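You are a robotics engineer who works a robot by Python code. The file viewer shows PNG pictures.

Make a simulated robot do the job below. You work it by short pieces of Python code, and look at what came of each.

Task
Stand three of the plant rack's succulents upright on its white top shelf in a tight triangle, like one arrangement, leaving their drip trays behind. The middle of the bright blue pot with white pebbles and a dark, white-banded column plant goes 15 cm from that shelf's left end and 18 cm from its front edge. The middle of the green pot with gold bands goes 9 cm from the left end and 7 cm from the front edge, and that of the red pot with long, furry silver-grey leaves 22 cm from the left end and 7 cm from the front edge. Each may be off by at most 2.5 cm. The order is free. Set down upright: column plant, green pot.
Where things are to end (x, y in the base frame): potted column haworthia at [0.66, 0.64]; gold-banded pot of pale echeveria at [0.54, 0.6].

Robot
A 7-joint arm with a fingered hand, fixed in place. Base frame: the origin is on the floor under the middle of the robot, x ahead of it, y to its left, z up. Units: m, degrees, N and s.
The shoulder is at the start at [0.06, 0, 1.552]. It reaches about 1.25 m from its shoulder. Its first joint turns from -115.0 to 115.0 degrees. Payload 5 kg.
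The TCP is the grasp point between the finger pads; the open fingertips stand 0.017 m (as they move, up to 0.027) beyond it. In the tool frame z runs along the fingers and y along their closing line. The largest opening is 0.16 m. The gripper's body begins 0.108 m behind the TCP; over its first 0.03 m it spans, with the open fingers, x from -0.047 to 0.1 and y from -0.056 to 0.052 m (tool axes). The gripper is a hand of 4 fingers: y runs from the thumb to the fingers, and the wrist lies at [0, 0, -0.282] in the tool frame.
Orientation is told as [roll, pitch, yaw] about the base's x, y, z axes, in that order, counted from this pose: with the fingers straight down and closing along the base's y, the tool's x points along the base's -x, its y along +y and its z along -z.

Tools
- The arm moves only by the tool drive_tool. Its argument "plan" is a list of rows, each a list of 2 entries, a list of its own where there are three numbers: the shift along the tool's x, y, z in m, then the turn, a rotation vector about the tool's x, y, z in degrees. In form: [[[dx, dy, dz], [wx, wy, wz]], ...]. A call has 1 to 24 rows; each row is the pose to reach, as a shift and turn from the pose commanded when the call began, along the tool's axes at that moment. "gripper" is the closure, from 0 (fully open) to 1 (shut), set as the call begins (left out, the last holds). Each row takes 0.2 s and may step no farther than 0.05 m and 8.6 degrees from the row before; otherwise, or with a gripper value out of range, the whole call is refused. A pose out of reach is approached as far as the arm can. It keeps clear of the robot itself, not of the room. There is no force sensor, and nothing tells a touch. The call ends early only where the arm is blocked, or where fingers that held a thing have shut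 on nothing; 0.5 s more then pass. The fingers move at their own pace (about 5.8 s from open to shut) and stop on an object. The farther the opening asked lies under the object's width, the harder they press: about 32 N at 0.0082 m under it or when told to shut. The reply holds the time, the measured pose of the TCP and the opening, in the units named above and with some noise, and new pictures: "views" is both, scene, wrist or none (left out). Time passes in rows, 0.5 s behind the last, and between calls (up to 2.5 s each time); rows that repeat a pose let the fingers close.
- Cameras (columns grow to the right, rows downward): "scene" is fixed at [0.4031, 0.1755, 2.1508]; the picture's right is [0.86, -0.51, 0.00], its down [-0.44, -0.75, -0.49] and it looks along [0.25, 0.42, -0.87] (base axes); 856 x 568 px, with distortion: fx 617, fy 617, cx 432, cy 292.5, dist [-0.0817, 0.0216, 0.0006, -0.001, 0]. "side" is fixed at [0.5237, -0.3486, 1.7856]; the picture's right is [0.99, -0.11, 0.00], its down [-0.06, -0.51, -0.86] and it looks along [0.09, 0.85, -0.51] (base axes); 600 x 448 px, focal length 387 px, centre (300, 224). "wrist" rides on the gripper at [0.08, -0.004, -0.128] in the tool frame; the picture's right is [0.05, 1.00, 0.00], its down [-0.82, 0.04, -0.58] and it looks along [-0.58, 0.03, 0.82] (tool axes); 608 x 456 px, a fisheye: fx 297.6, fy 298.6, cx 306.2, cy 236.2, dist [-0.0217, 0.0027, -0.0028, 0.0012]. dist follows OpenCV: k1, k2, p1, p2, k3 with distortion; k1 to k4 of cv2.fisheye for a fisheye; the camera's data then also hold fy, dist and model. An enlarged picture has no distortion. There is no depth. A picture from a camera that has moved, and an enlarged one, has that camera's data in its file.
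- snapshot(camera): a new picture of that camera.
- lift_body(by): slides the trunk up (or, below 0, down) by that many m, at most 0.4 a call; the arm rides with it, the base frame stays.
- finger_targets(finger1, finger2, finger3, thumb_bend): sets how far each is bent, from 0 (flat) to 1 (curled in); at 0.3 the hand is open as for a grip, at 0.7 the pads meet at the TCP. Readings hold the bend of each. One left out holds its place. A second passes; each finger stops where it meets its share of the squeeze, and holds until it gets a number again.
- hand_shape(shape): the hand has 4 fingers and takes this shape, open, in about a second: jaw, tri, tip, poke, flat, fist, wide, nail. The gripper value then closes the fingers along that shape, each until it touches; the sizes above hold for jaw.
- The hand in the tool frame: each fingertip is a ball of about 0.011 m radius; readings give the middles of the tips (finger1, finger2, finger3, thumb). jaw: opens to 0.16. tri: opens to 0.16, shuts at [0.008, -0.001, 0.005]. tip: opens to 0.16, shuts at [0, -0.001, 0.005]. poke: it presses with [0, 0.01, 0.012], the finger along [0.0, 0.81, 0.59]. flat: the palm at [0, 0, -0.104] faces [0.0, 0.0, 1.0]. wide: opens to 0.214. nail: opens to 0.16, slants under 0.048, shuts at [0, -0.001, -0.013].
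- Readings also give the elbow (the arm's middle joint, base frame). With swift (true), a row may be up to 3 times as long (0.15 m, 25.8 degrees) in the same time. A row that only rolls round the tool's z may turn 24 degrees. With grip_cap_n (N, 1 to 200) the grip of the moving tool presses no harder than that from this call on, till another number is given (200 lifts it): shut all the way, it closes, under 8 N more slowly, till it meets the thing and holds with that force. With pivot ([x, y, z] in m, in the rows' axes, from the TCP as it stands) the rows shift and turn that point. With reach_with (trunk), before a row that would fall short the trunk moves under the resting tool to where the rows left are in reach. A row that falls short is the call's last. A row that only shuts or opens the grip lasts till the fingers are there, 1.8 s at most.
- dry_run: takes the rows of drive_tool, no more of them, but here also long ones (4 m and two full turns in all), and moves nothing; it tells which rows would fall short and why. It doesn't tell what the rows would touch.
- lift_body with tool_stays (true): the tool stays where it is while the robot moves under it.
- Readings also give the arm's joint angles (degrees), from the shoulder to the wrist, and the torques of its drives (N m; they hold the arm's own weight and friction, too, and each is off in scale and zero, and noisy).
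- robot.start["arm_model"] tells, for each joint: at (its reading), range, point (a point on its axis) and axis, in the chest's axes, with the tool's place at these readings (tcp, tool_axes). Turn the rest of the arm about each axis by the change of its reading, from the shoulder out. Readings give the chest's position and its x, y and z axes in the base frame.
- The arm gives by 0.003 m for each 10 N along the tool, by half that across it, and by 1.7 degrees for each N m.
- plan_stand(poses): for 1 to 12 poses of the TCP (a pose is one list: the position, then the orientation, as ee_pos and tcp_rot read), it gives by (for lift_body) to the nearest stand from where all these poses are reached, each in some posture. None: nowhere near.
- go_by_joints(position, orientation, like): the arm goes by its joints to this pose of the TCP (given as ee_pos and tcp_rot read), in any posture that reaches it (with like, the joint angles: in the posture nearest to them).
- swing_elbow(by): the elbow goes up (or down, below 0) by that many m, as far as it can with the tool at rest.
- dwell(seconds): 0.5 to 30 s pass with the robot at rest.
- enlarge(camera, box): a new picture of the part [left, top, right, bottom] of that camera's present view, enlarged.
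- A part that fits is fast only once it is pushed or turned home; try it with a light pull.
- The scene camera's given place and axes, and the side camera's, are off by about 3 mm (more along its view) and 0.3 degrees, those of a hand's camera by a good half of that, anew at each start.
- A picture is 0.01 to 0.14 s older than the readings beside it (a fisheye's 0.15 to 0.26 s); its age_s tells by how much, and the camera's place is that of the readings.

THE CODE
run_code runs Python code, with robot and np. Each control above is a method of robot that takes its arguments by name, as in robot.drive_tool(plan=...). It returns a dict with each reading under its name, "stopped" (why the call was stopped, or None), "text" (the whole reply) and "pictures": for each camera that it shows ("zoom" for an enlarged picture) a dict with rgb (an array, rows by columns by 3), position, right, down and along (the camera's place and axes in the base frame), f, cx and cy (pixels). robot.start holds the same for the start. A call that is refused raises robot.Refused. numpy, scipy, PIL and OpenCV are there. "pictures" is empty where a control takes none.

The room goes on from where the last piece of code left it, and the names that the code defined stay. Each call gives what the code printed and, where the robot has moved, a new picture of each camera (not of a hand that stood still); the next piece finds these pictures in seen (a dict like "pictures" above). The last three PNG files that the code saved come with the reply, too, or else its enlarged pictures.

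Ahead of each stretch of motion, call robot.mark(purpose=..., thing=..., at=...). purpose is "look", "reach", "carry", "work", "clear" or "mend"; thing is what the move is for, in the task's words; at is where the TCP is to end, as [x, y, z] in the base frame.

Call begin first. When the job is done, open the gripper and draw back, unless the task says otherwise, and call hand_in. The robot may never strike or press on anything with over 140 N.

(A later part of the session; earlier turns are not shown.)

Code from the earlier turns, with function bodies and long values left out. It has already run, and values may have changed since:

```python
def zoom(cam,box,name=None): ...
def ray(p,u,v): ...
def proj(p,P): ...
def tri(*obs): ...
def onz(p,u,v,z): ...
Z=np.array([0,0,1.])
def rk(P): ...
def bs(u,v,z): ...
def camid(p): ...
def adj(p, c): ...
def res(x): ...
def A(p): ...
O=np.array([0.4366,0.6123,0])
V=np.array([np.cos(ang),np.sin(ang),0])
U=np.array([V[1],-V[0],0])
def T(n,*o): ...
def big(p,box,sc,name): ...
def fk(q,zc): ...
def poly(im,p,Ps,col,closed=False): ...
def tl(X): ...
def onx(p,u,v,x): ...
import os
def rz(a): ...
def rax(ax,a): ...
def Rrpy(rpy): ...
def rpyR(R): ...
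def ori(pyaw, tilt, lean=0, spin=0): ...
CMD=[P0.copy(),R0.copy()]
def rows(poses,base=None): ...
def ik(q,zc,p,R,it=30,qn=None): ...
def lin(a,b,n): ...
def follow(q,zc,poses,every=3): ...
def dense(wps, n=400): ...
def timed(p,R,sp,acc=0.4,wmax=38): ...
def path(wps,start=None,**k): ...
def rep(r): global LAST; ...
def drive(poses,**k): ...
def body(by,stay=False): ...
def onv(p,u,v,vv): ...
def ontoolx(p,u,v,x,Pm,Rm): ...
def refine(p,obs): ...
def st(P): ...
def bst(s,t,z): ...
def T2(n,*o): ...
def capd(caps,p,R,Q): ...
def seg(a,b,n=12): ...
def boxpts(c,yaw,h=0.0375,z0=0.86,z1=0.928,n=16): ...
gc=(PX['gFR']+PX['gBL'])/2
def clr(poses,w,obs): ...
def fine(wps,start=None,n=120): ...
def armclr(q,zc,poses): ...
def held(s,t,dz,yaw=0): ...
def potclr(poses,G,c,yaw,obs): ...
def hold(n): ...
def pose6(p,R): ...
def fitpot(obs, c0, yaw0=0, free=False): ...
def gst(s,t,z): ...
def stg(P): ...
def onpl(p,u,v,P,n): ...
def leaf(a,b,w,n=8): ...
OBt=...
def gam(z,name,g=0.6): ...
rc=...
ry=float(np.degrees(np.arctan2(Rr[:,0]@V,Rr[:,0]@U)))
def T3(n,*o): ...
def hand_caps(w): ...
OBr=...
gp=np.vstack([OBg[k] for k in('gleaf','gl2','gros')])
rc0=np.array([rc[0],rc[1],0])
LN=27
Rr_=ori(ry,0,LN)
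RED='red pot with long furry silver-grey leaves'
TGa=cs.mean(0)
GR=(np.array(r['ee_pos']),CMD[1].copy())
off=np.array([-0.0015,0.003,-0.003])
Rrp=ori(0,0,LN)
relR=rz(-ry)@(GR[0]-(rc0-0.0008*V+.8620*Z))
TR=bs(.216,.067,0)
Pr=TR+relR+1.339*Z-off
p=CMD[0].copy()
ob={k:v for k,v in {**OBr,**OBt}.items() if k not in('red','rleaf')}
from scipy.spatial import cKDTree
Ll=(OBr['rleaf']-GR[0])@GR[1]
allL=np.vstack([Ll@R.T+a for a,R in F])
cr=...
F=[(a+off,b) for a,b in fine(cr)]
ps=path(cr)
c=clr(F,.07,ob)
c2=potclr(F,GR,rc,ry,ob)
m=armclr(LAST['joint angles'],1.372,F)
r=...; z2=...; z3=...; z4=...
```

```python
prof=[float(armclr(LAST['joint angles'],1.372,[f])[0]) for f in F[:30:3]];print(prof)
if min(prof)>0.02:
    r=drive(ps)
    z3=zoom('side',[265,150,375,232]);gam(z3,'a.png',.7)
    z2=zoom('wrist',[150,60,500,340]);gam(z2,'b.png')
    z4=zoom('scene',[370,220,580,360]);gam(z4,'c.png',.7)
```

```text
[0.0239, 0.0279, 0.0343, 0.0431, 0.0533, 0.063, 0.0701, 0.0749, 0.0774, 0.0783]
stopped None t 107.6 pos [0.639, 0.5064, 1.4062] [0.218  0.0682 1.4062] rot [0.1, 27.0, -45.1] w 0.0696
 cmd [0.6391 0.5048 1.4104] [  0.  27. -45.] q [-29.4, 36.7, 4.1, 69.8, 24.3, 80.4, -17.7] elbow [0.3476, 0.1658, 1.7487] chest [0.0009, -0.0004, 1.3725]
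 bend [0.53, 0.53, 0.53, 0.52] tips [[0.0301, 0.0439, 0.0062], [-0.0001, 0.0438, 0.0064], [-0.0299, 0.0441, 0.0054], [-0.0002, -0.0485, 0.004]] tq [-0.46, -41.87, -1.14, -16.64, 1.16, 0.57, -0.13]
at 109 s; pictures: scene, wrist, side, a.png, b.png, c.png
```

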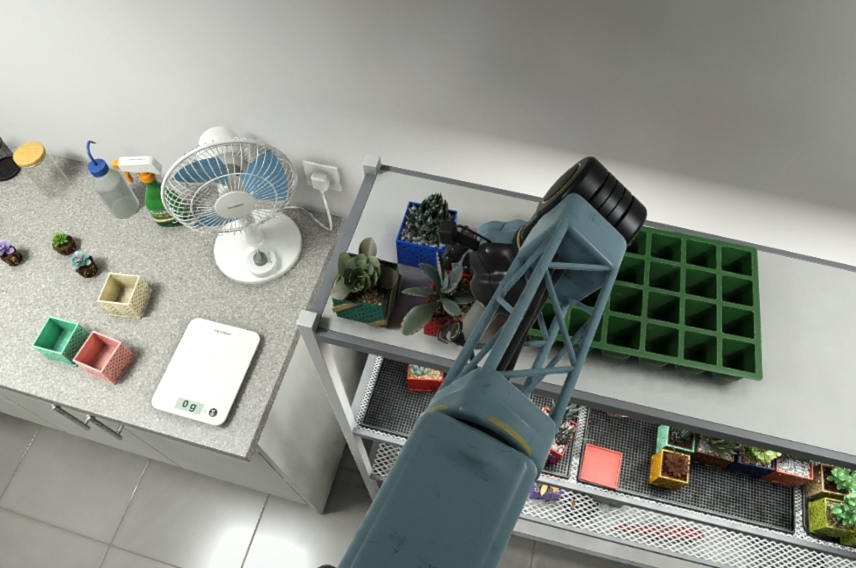

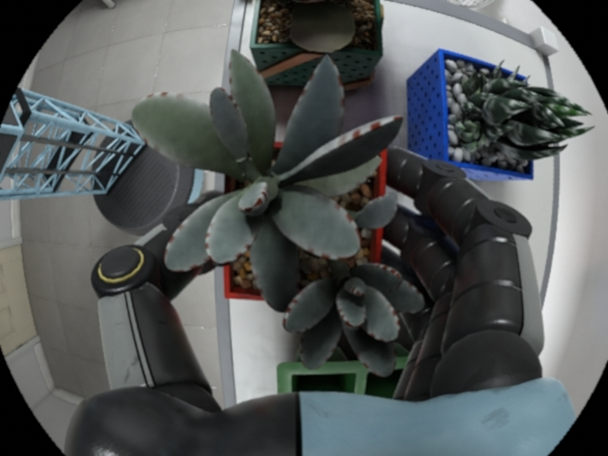

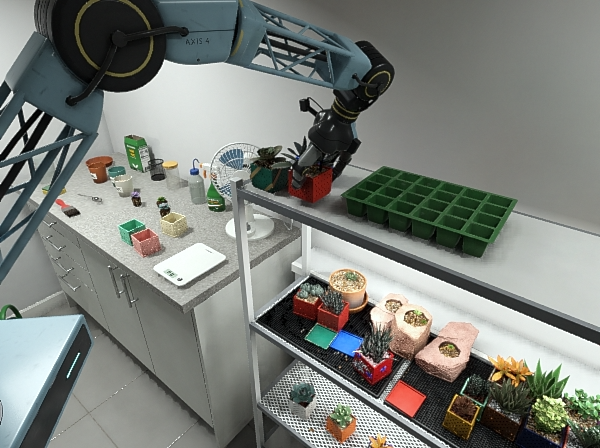

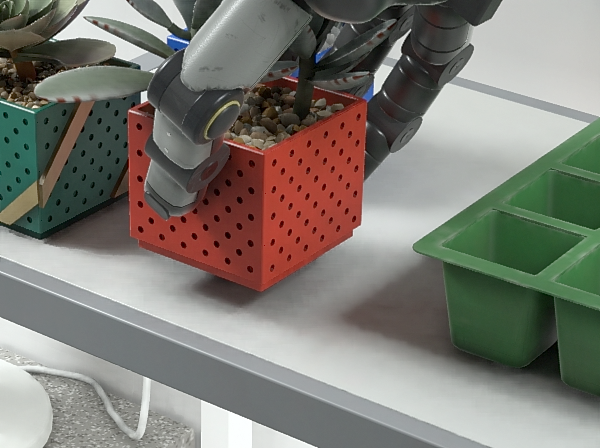

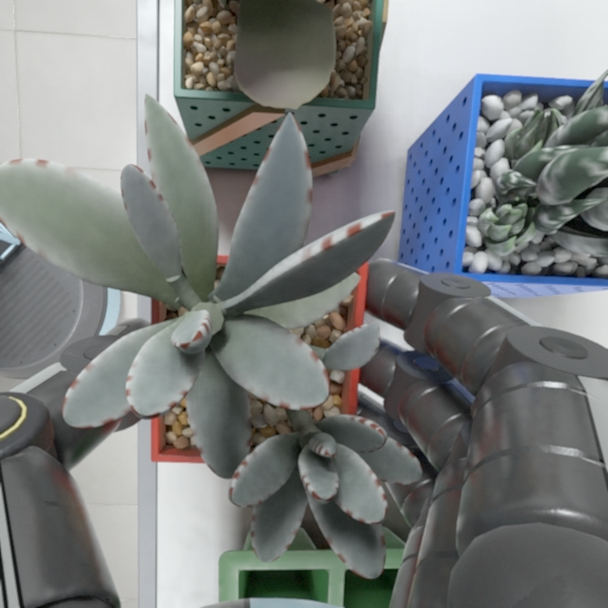

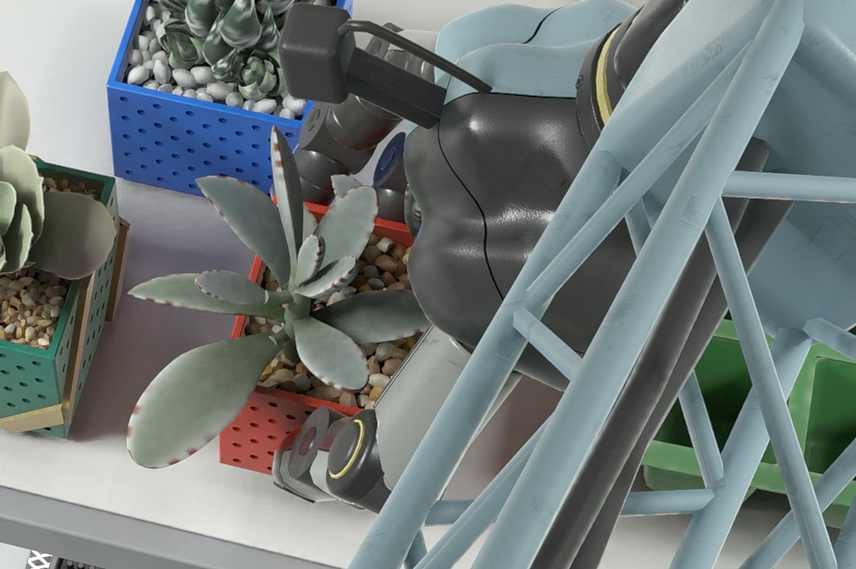

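```python
c,Rp,dm=fitpot([(z3,128,110,'FL',0),(z3,264,153,'FR',0),(z3,367,99,'BR',0),(z3,130,236,'FL',1),(z3,262,284,'FR',1),(z3,361,224,'BR',1),(z3,261,292,'FR',2),(z3,139,247,'FL',2),(z3,353,237,'BR',2),
 (z2,151,462,'FR',0),(z4,219,462,'FL',1)],np.array(LAST['ee_pos']))
dz=c[2]-1.4055;print('gap',dz,'by tcp',LAST['ee_pos'][2]-1.339-0.0484)
if 0.015<dz<0.023 and Rp[2,2]>np.cos(np.radians(2)):
    p=CMD[0].copy();dz=(dz+LAST['ee_pos'][2]-1.3874)/2
    r=drive(path([(p-0.012*Z+.002*V,Rrp,.04),(p-(dz+0.0012)*Z+.002*V,Rrp,.02)]))
    z3=zoom('side',[265,150,375,232]);gam(z3,'a.png',.7)
    z2=zoom('wrist',[150,60,500,340]);gam(z2,'b.png')
    os.remove('c.png')
```

```text
rim centre [0.6386 0.5052 1.4234] [0.2186 0.0671 1.4234] up [-0.0316  0.0547] yaw 0.03649056315241853 dims [0.0373 0.0615 0.0667 0.0346] camoff [-0.0001  0.0005 -0.0002] res 1.2811147660784457
gap 0.017898828363342556 by tcp 0.018799999999999928
stopped None t 112.2 pos [0.6402, 0.51, 1.3884] [0.2163 0.0716 1.3884] rot [0.2, 27.0, -45.1] w 0.0696
 cmd [0.6405 0.5062 1.3909] [  0.  27. -45.] q [-29.4, 37.4, 4.3, 70.9, 24.3, 78.7, -18.3] elbow [0.3531, 0.1694, 1.742] chest [0.0009, -0.0004, 1.3725]
 bend [0.53, 0.53, 0.53, 0.52] tips [[0.0301, 0.0439, 0.0062], [-0.0001, 0.0438, 0.0064], [-0.0299, 0.0441, 0.0054], [-0.0002, -0.0485, 0.004]] tq [-0.22, -40.07, -2.1, -16.15, 0.58, 0.6, -0.1]
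at 113 s; pictures: scene, wrist, side, a.png, b.png
```

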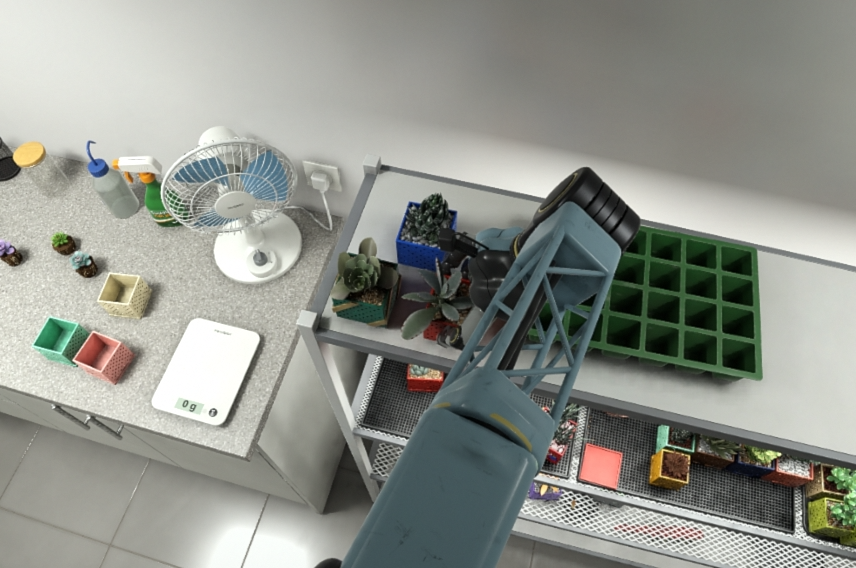

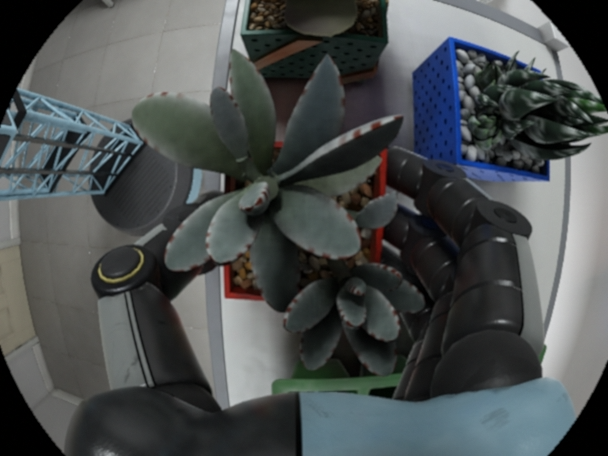

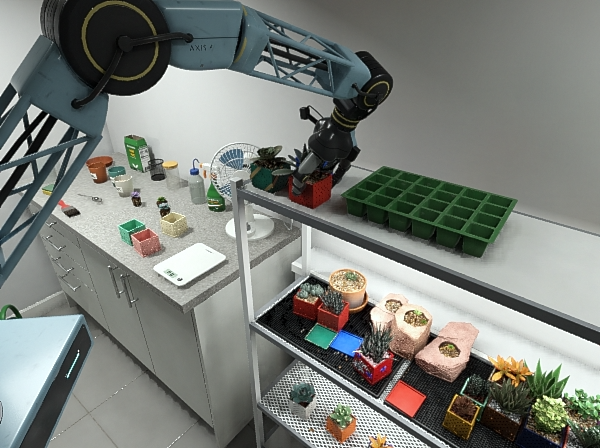

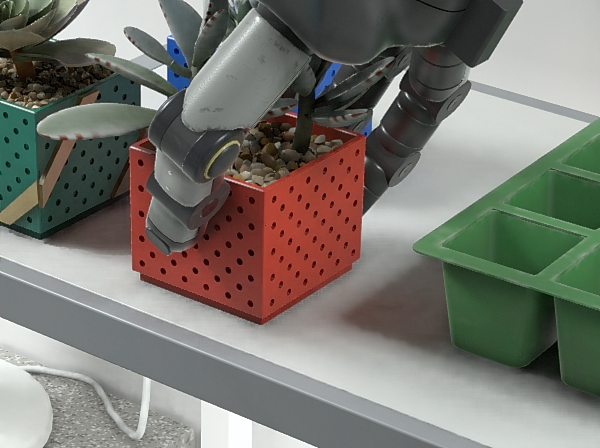

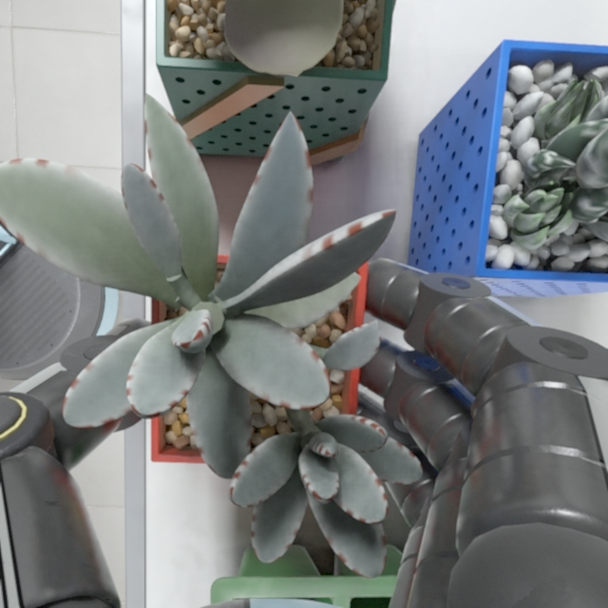

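```python
Pm=np.array(LAST['ee_pos']);off=Pm-CMD[0]
OBt['rleaf']=Ll@Rrp.T+Pm;OBt['red']=boxpts(Pm-0.0015*V,0,z0=1.339,z1=1.4055)
p=CMD[0].copy()
back=[(p+0.024*U+0.03*Z,ori(0,3,LN+2),.09),(p+0.054*U+0.078*Z-.003*V,ori(0,10,LN+3),.14),(p+0.075*U+0.135*Z-.04*V,ori(0,14,LN),.2),(bs(.33,-.17,1.56),ori(0,14,LN),.23)]
F=[(a+off,b) for a,b in fine(back)]
for w in(.092,.097,.103): print(w,clr(F,w,OBt))
c=clr(F,.097,OBt)
if min(c.values())>0.003:
    robot.mark(purpose='clear',thing=RED,at=[float(x) for x in back[-1][0]])
    r=drive(hold(1),gripper=0.375)
    if r['gripper_width']>0.092: r=drive(path(back))
    z3=zoom('side',[235,120,365,218]);gam(z3,'a.png',.8)
    z4=zoom('scene',[290,180,540,365]);gam(z4,'b.png',.8)
    z5=zoom('side',[270,250,470,440],'c.png')
```

```text
0.092 {'post': 0.1802, 'blue': 0.0006, 'bplant': 0.0193, 'top': 0.019, 'seed': 0.0433, 'green': 0.0515, 'gplant': 0.0662, 'rleaf': 0.0058, 'red': 0.0078}
0.097 {'post': 0.1802, 'blue': -0.001, 'bplant': 0.0176, 'top': 0.019, 'seed': 0.0436, 'green': 0.0522, 'gplant': 0.0678, 'rleaf': 0.0078, 'red': 0.0103}
0.103 {'post': 0.1802, 'blue': -0.0027, 'bplant': 0.0155, 'top': 0.019, 'seed': 0.0438, 'green': 0.0533, 'gplant': 0.0698, 'rleaf': 0.009, 'red': 0.0133}
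at 113 s; pictures: none, as the robot has not moved
```

```python
back=[(p+0.014*U+0.008*Z-.001*V,ori(0,0,LN+.5),.04),(p+0.028*U+0.032*Z-.001*V,ori(0,3,LN+2),.09),(p+0.056*U+0.078*Z-.003*V,ori(0,10,LN+3),.14),(p+0.075*U+0.135*Z-.04*V,ori(0,14,LN),.2),(bs(.33,-.17,1.56),ori(0,14,LN),.23)]
ps=path(back)
print(clr([(Pm,Rrp)],.083,OBt))
mn=9
for i,(a,b) in enumerate(ps):
    w=min(.102,.083+.0276*.2*(i+1));c=clr([(a+off,b)],w,OBt);mn=min(mn,min(c.values()))
    if i<8: print(round(w,3),c)
print(mn)
if mn>0.003:
    robot.mark(purpose='clear',thing=RED,at=[float(x) for x in back[-1][0]])
    r=drive(hold(1),gripper=0.47)
    if r['gripper_width']>0.079: r=drive(ps,gripper=0.34)
    z3=zoom('side',[235,120,365,218]);gam(z3,'a.png',.8)
    z4=zoom('scene',[290,180,540,365]);gam(z4,'b.png',.8)
    z5=zoom('side',[270,250,470,440],'c.png')
```

```text
{'post': 0.1802, 'blue': 0.0039, 'bplant': 0.0221, 'top': 0.019, 'seed': 0.0499, 'green': 0.0503, 'gplant': 0.0635, 'rleaf': 0.0068, 'red': 0.004}
0.089 {'post': 0.1856, 'blue': 0.0062, 'bplant': 0.0247, 'top': 0.0212, 'seed': 0.0463, 'green': 0.0559, 'gplant': 0.068, 'rleaf': 0.0101, 'red': 0.0068}
0.094 {'post': 0.1927, 'blue': 0.0102, 'bplant': 0.0285, 'top': 0.0249, 'seed': 0.0422, 'green': 0.0629, 'gplant': 0.0734, 'rleaf': 0.015, 'red': 0.0091}
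0.1 {'post': 0.1992, 'blue': 0.0136, 'bplant': 0.033, 'top': 0.0308, 'seed': 0.0399, 'green': 0.0691, 'gplant': 0.0784, 'rleaf': 0.0191, 'red': 0.012}
0.102 {'post': 0.2062, 'blue': 0.0213, 'bplant': 0.0379, 'top': 0.0417, 'seed': 0.0402, 'green': 0.0759, 'gplant': 0.0828, 'rleaf': 0.0203, 'red': 0.0133}
0.102 {'post': 0.216, 'blue': 0.0365, 'bplant': 0.0471, 'top': 0.0576, 'seed': 0.0423, 'green': 0.0869, 'gplant': 0.0894, 'rleaf': 0.0153, 'red': 0.016}
0.102 {'post': 0.23, 'blue': 0.0577, 'bplant': 0.0572, 'top': 0.0768, 'seed': 0.0439, 'green': 0.104, 'gplant': 0.1015, 'rleaf': 0.01, 'red': 0.0236}
0.102 {'post': 0.2468, 'blue': 0.0834, 'bplant': 0.07, 'top': 0.0957, 'seed': 0.0561, 'green': 0.1256, 'gplant': 0.1185, 'rleaf': 0.019, 'red': 0.0386}
0.102 {'post': 0.264, 'blue': 0.112, 'bplant': 0.0904, 'top': 0.1183, 'seed': 0.0799, 'green': 0.1486, 'gplant': 0.1367, 'rleaf': 0.0384, 'red': 0.0629}
0.0062
stopped None t 114.2 pos [0.6395, 0.5074, 1.3877] [0.2176 0.0693 1.3877] rot [0.1, 27.0, -45.1] w 0.0854
 cmd [0.6405 0.5062 1.3909] [  0.  27. -45.] q [-29.3, 37.4, 4.3, 71.1, 24.3, 78.6, -18.3] elbow [0.352, 0.1681, 1.7446] chest [0.0006, -0.0005, 1.3725]
 bend [0.49, 0.49, 0.49, 0.49] tips [[0.0299, 0.0534, 0.0078], [-0.0007, 0.0527, 0.0058], [-0.0298, 0.0534, 0.0078], [0.0002, -0.0558, 0.005]] tq [-0.84, -39.37, -1.57, -15.5, 0.68, 0.5, -0.13]
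stopped None t 117.9 pos [0.5465, 0.2607, 1.5594] [ 0.3263 -0.1709  1.5594] rot [15.6, 26.1, -38.1] w 0.1047
 cmd [0.5497 0.2587 1.56  ] [ 15.6  26.1 -38. ] q [-10.1, 5.4, 3.7, 97.6, 30.0, 81.6, -40.2] elbow [0.1488, 0.0171, 1.8639] chest [0.0007, -0.0007, 1.3724]
 bend [0.44, 0.44, 0.44, 0.44] tips [[0.0308, 0.0622, 0.0073], [-0.0003, 0.0632, 0.0063], [-0.0305, 0.0631, 0.0066], [0.0001, -0.0648, 0.0044]] tq [-0.95, -21.47, -2.98, -15.05, 0.81, 0.49, -0.08]
at 119 s; pictures: scene, wrist, side, a.png, b.png, c.png
```

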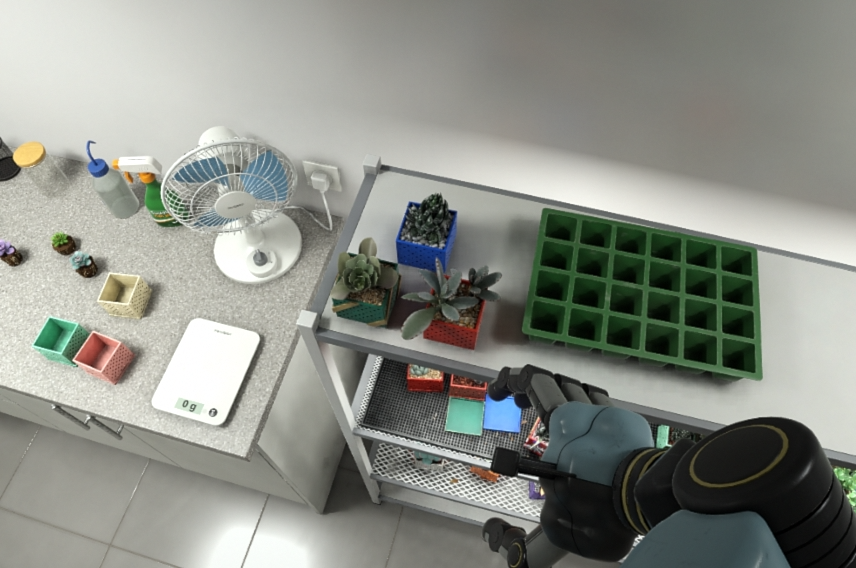

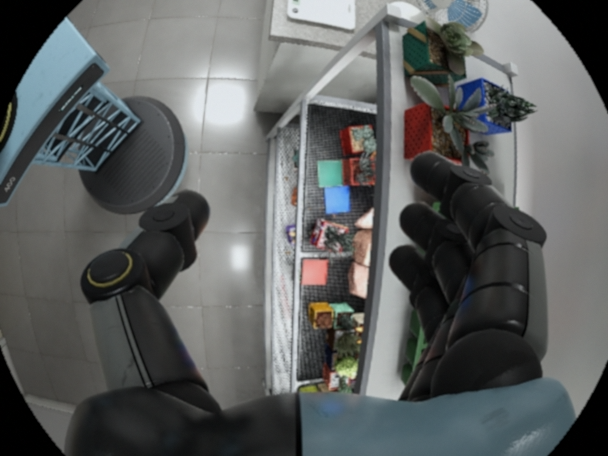

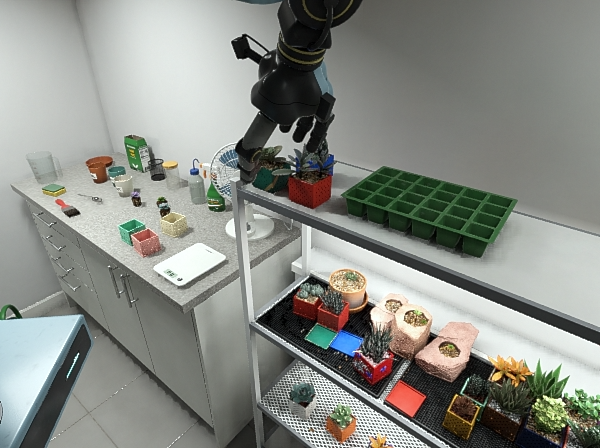

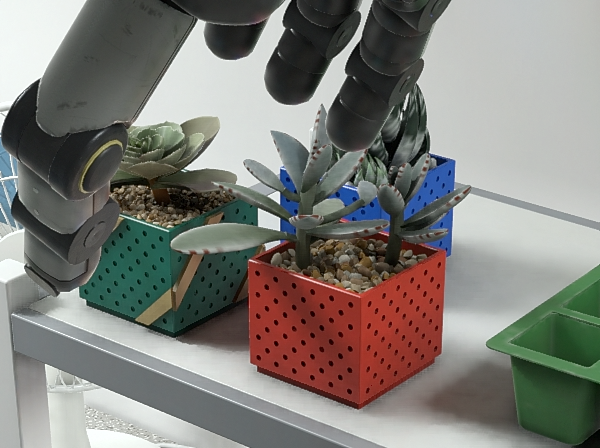

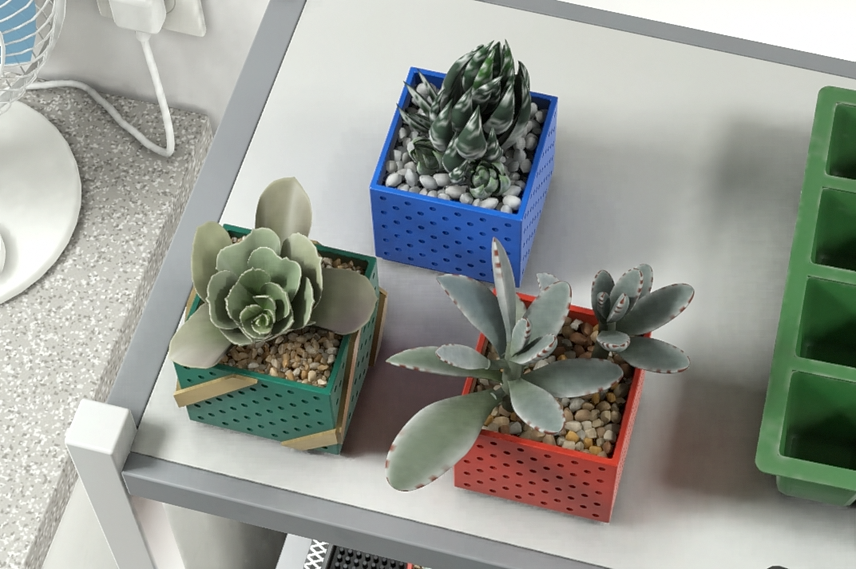

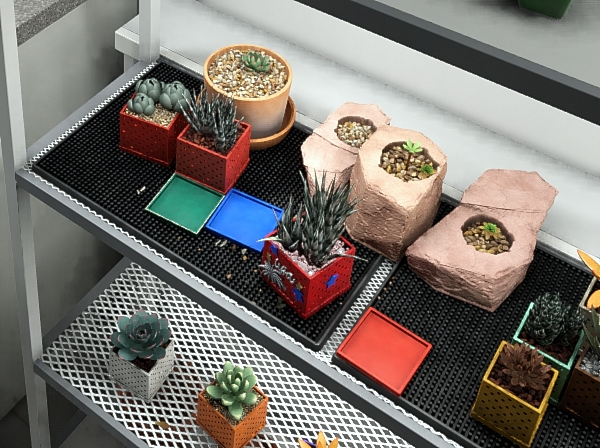

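```python
b=np.mean([onz(A(z4),*uv,1.4055) for uv in[(370,188),(558,97),(411,67),(522,222)]],0)
g=np.mean([onz(A(z4),*uv,1.4055) for uv in[(331,393),(223,224)]],0)
c,_,_=fitpot([(z3,249,260,'FL',0),(z3,361,297,'FR',0),(z3,446,251,'BR',0),(z3,250,362,'FL',1),(z3,359,402,'FR',1),(z3,441,353,'BR',1),(z4,617,465,'FR',0),(z4,610,522,'FR',1),(z4,454,485,'FL',1)],bs(.217,.069,1.405))
for n,P,t in(('blue',b,(.15,.18)),('green',g,(.09,.07)),('red',c,(.22,.07))): print(n,P[:2],rk(P)[:2],'off',np.linalg.norm(rk(P)[:2]-t).round(4))
print(np.linalg.norm(b[:2]-[.66,.64]),np.linalg.norm(g[:2]-[.54,.6]))
```

```text
rim centre [0.639  0.5067 1.4057] [0.2178 0.0684 1.4057] up [ 0.1673 -0.0692] yaw -0.06419750302961282 dims [0.0372 0.0615 0.0665 0.0345] camoff [0. 0. 0.] res 2.150669304691746
blue [0.668 0.637] [0.1462 0.1811] off 0.0039
green [0.5468 0.6014] [0.0856 0.0702] off 0.0044
red [0.639  0.5067] [0.2178 0.0684] off 0.0027
0.008584036317990961 0.006899792978778311
at 119 s; pictures: none, as the robot has not moved
```

Request:
hand_in()

```text
Handed in.
```

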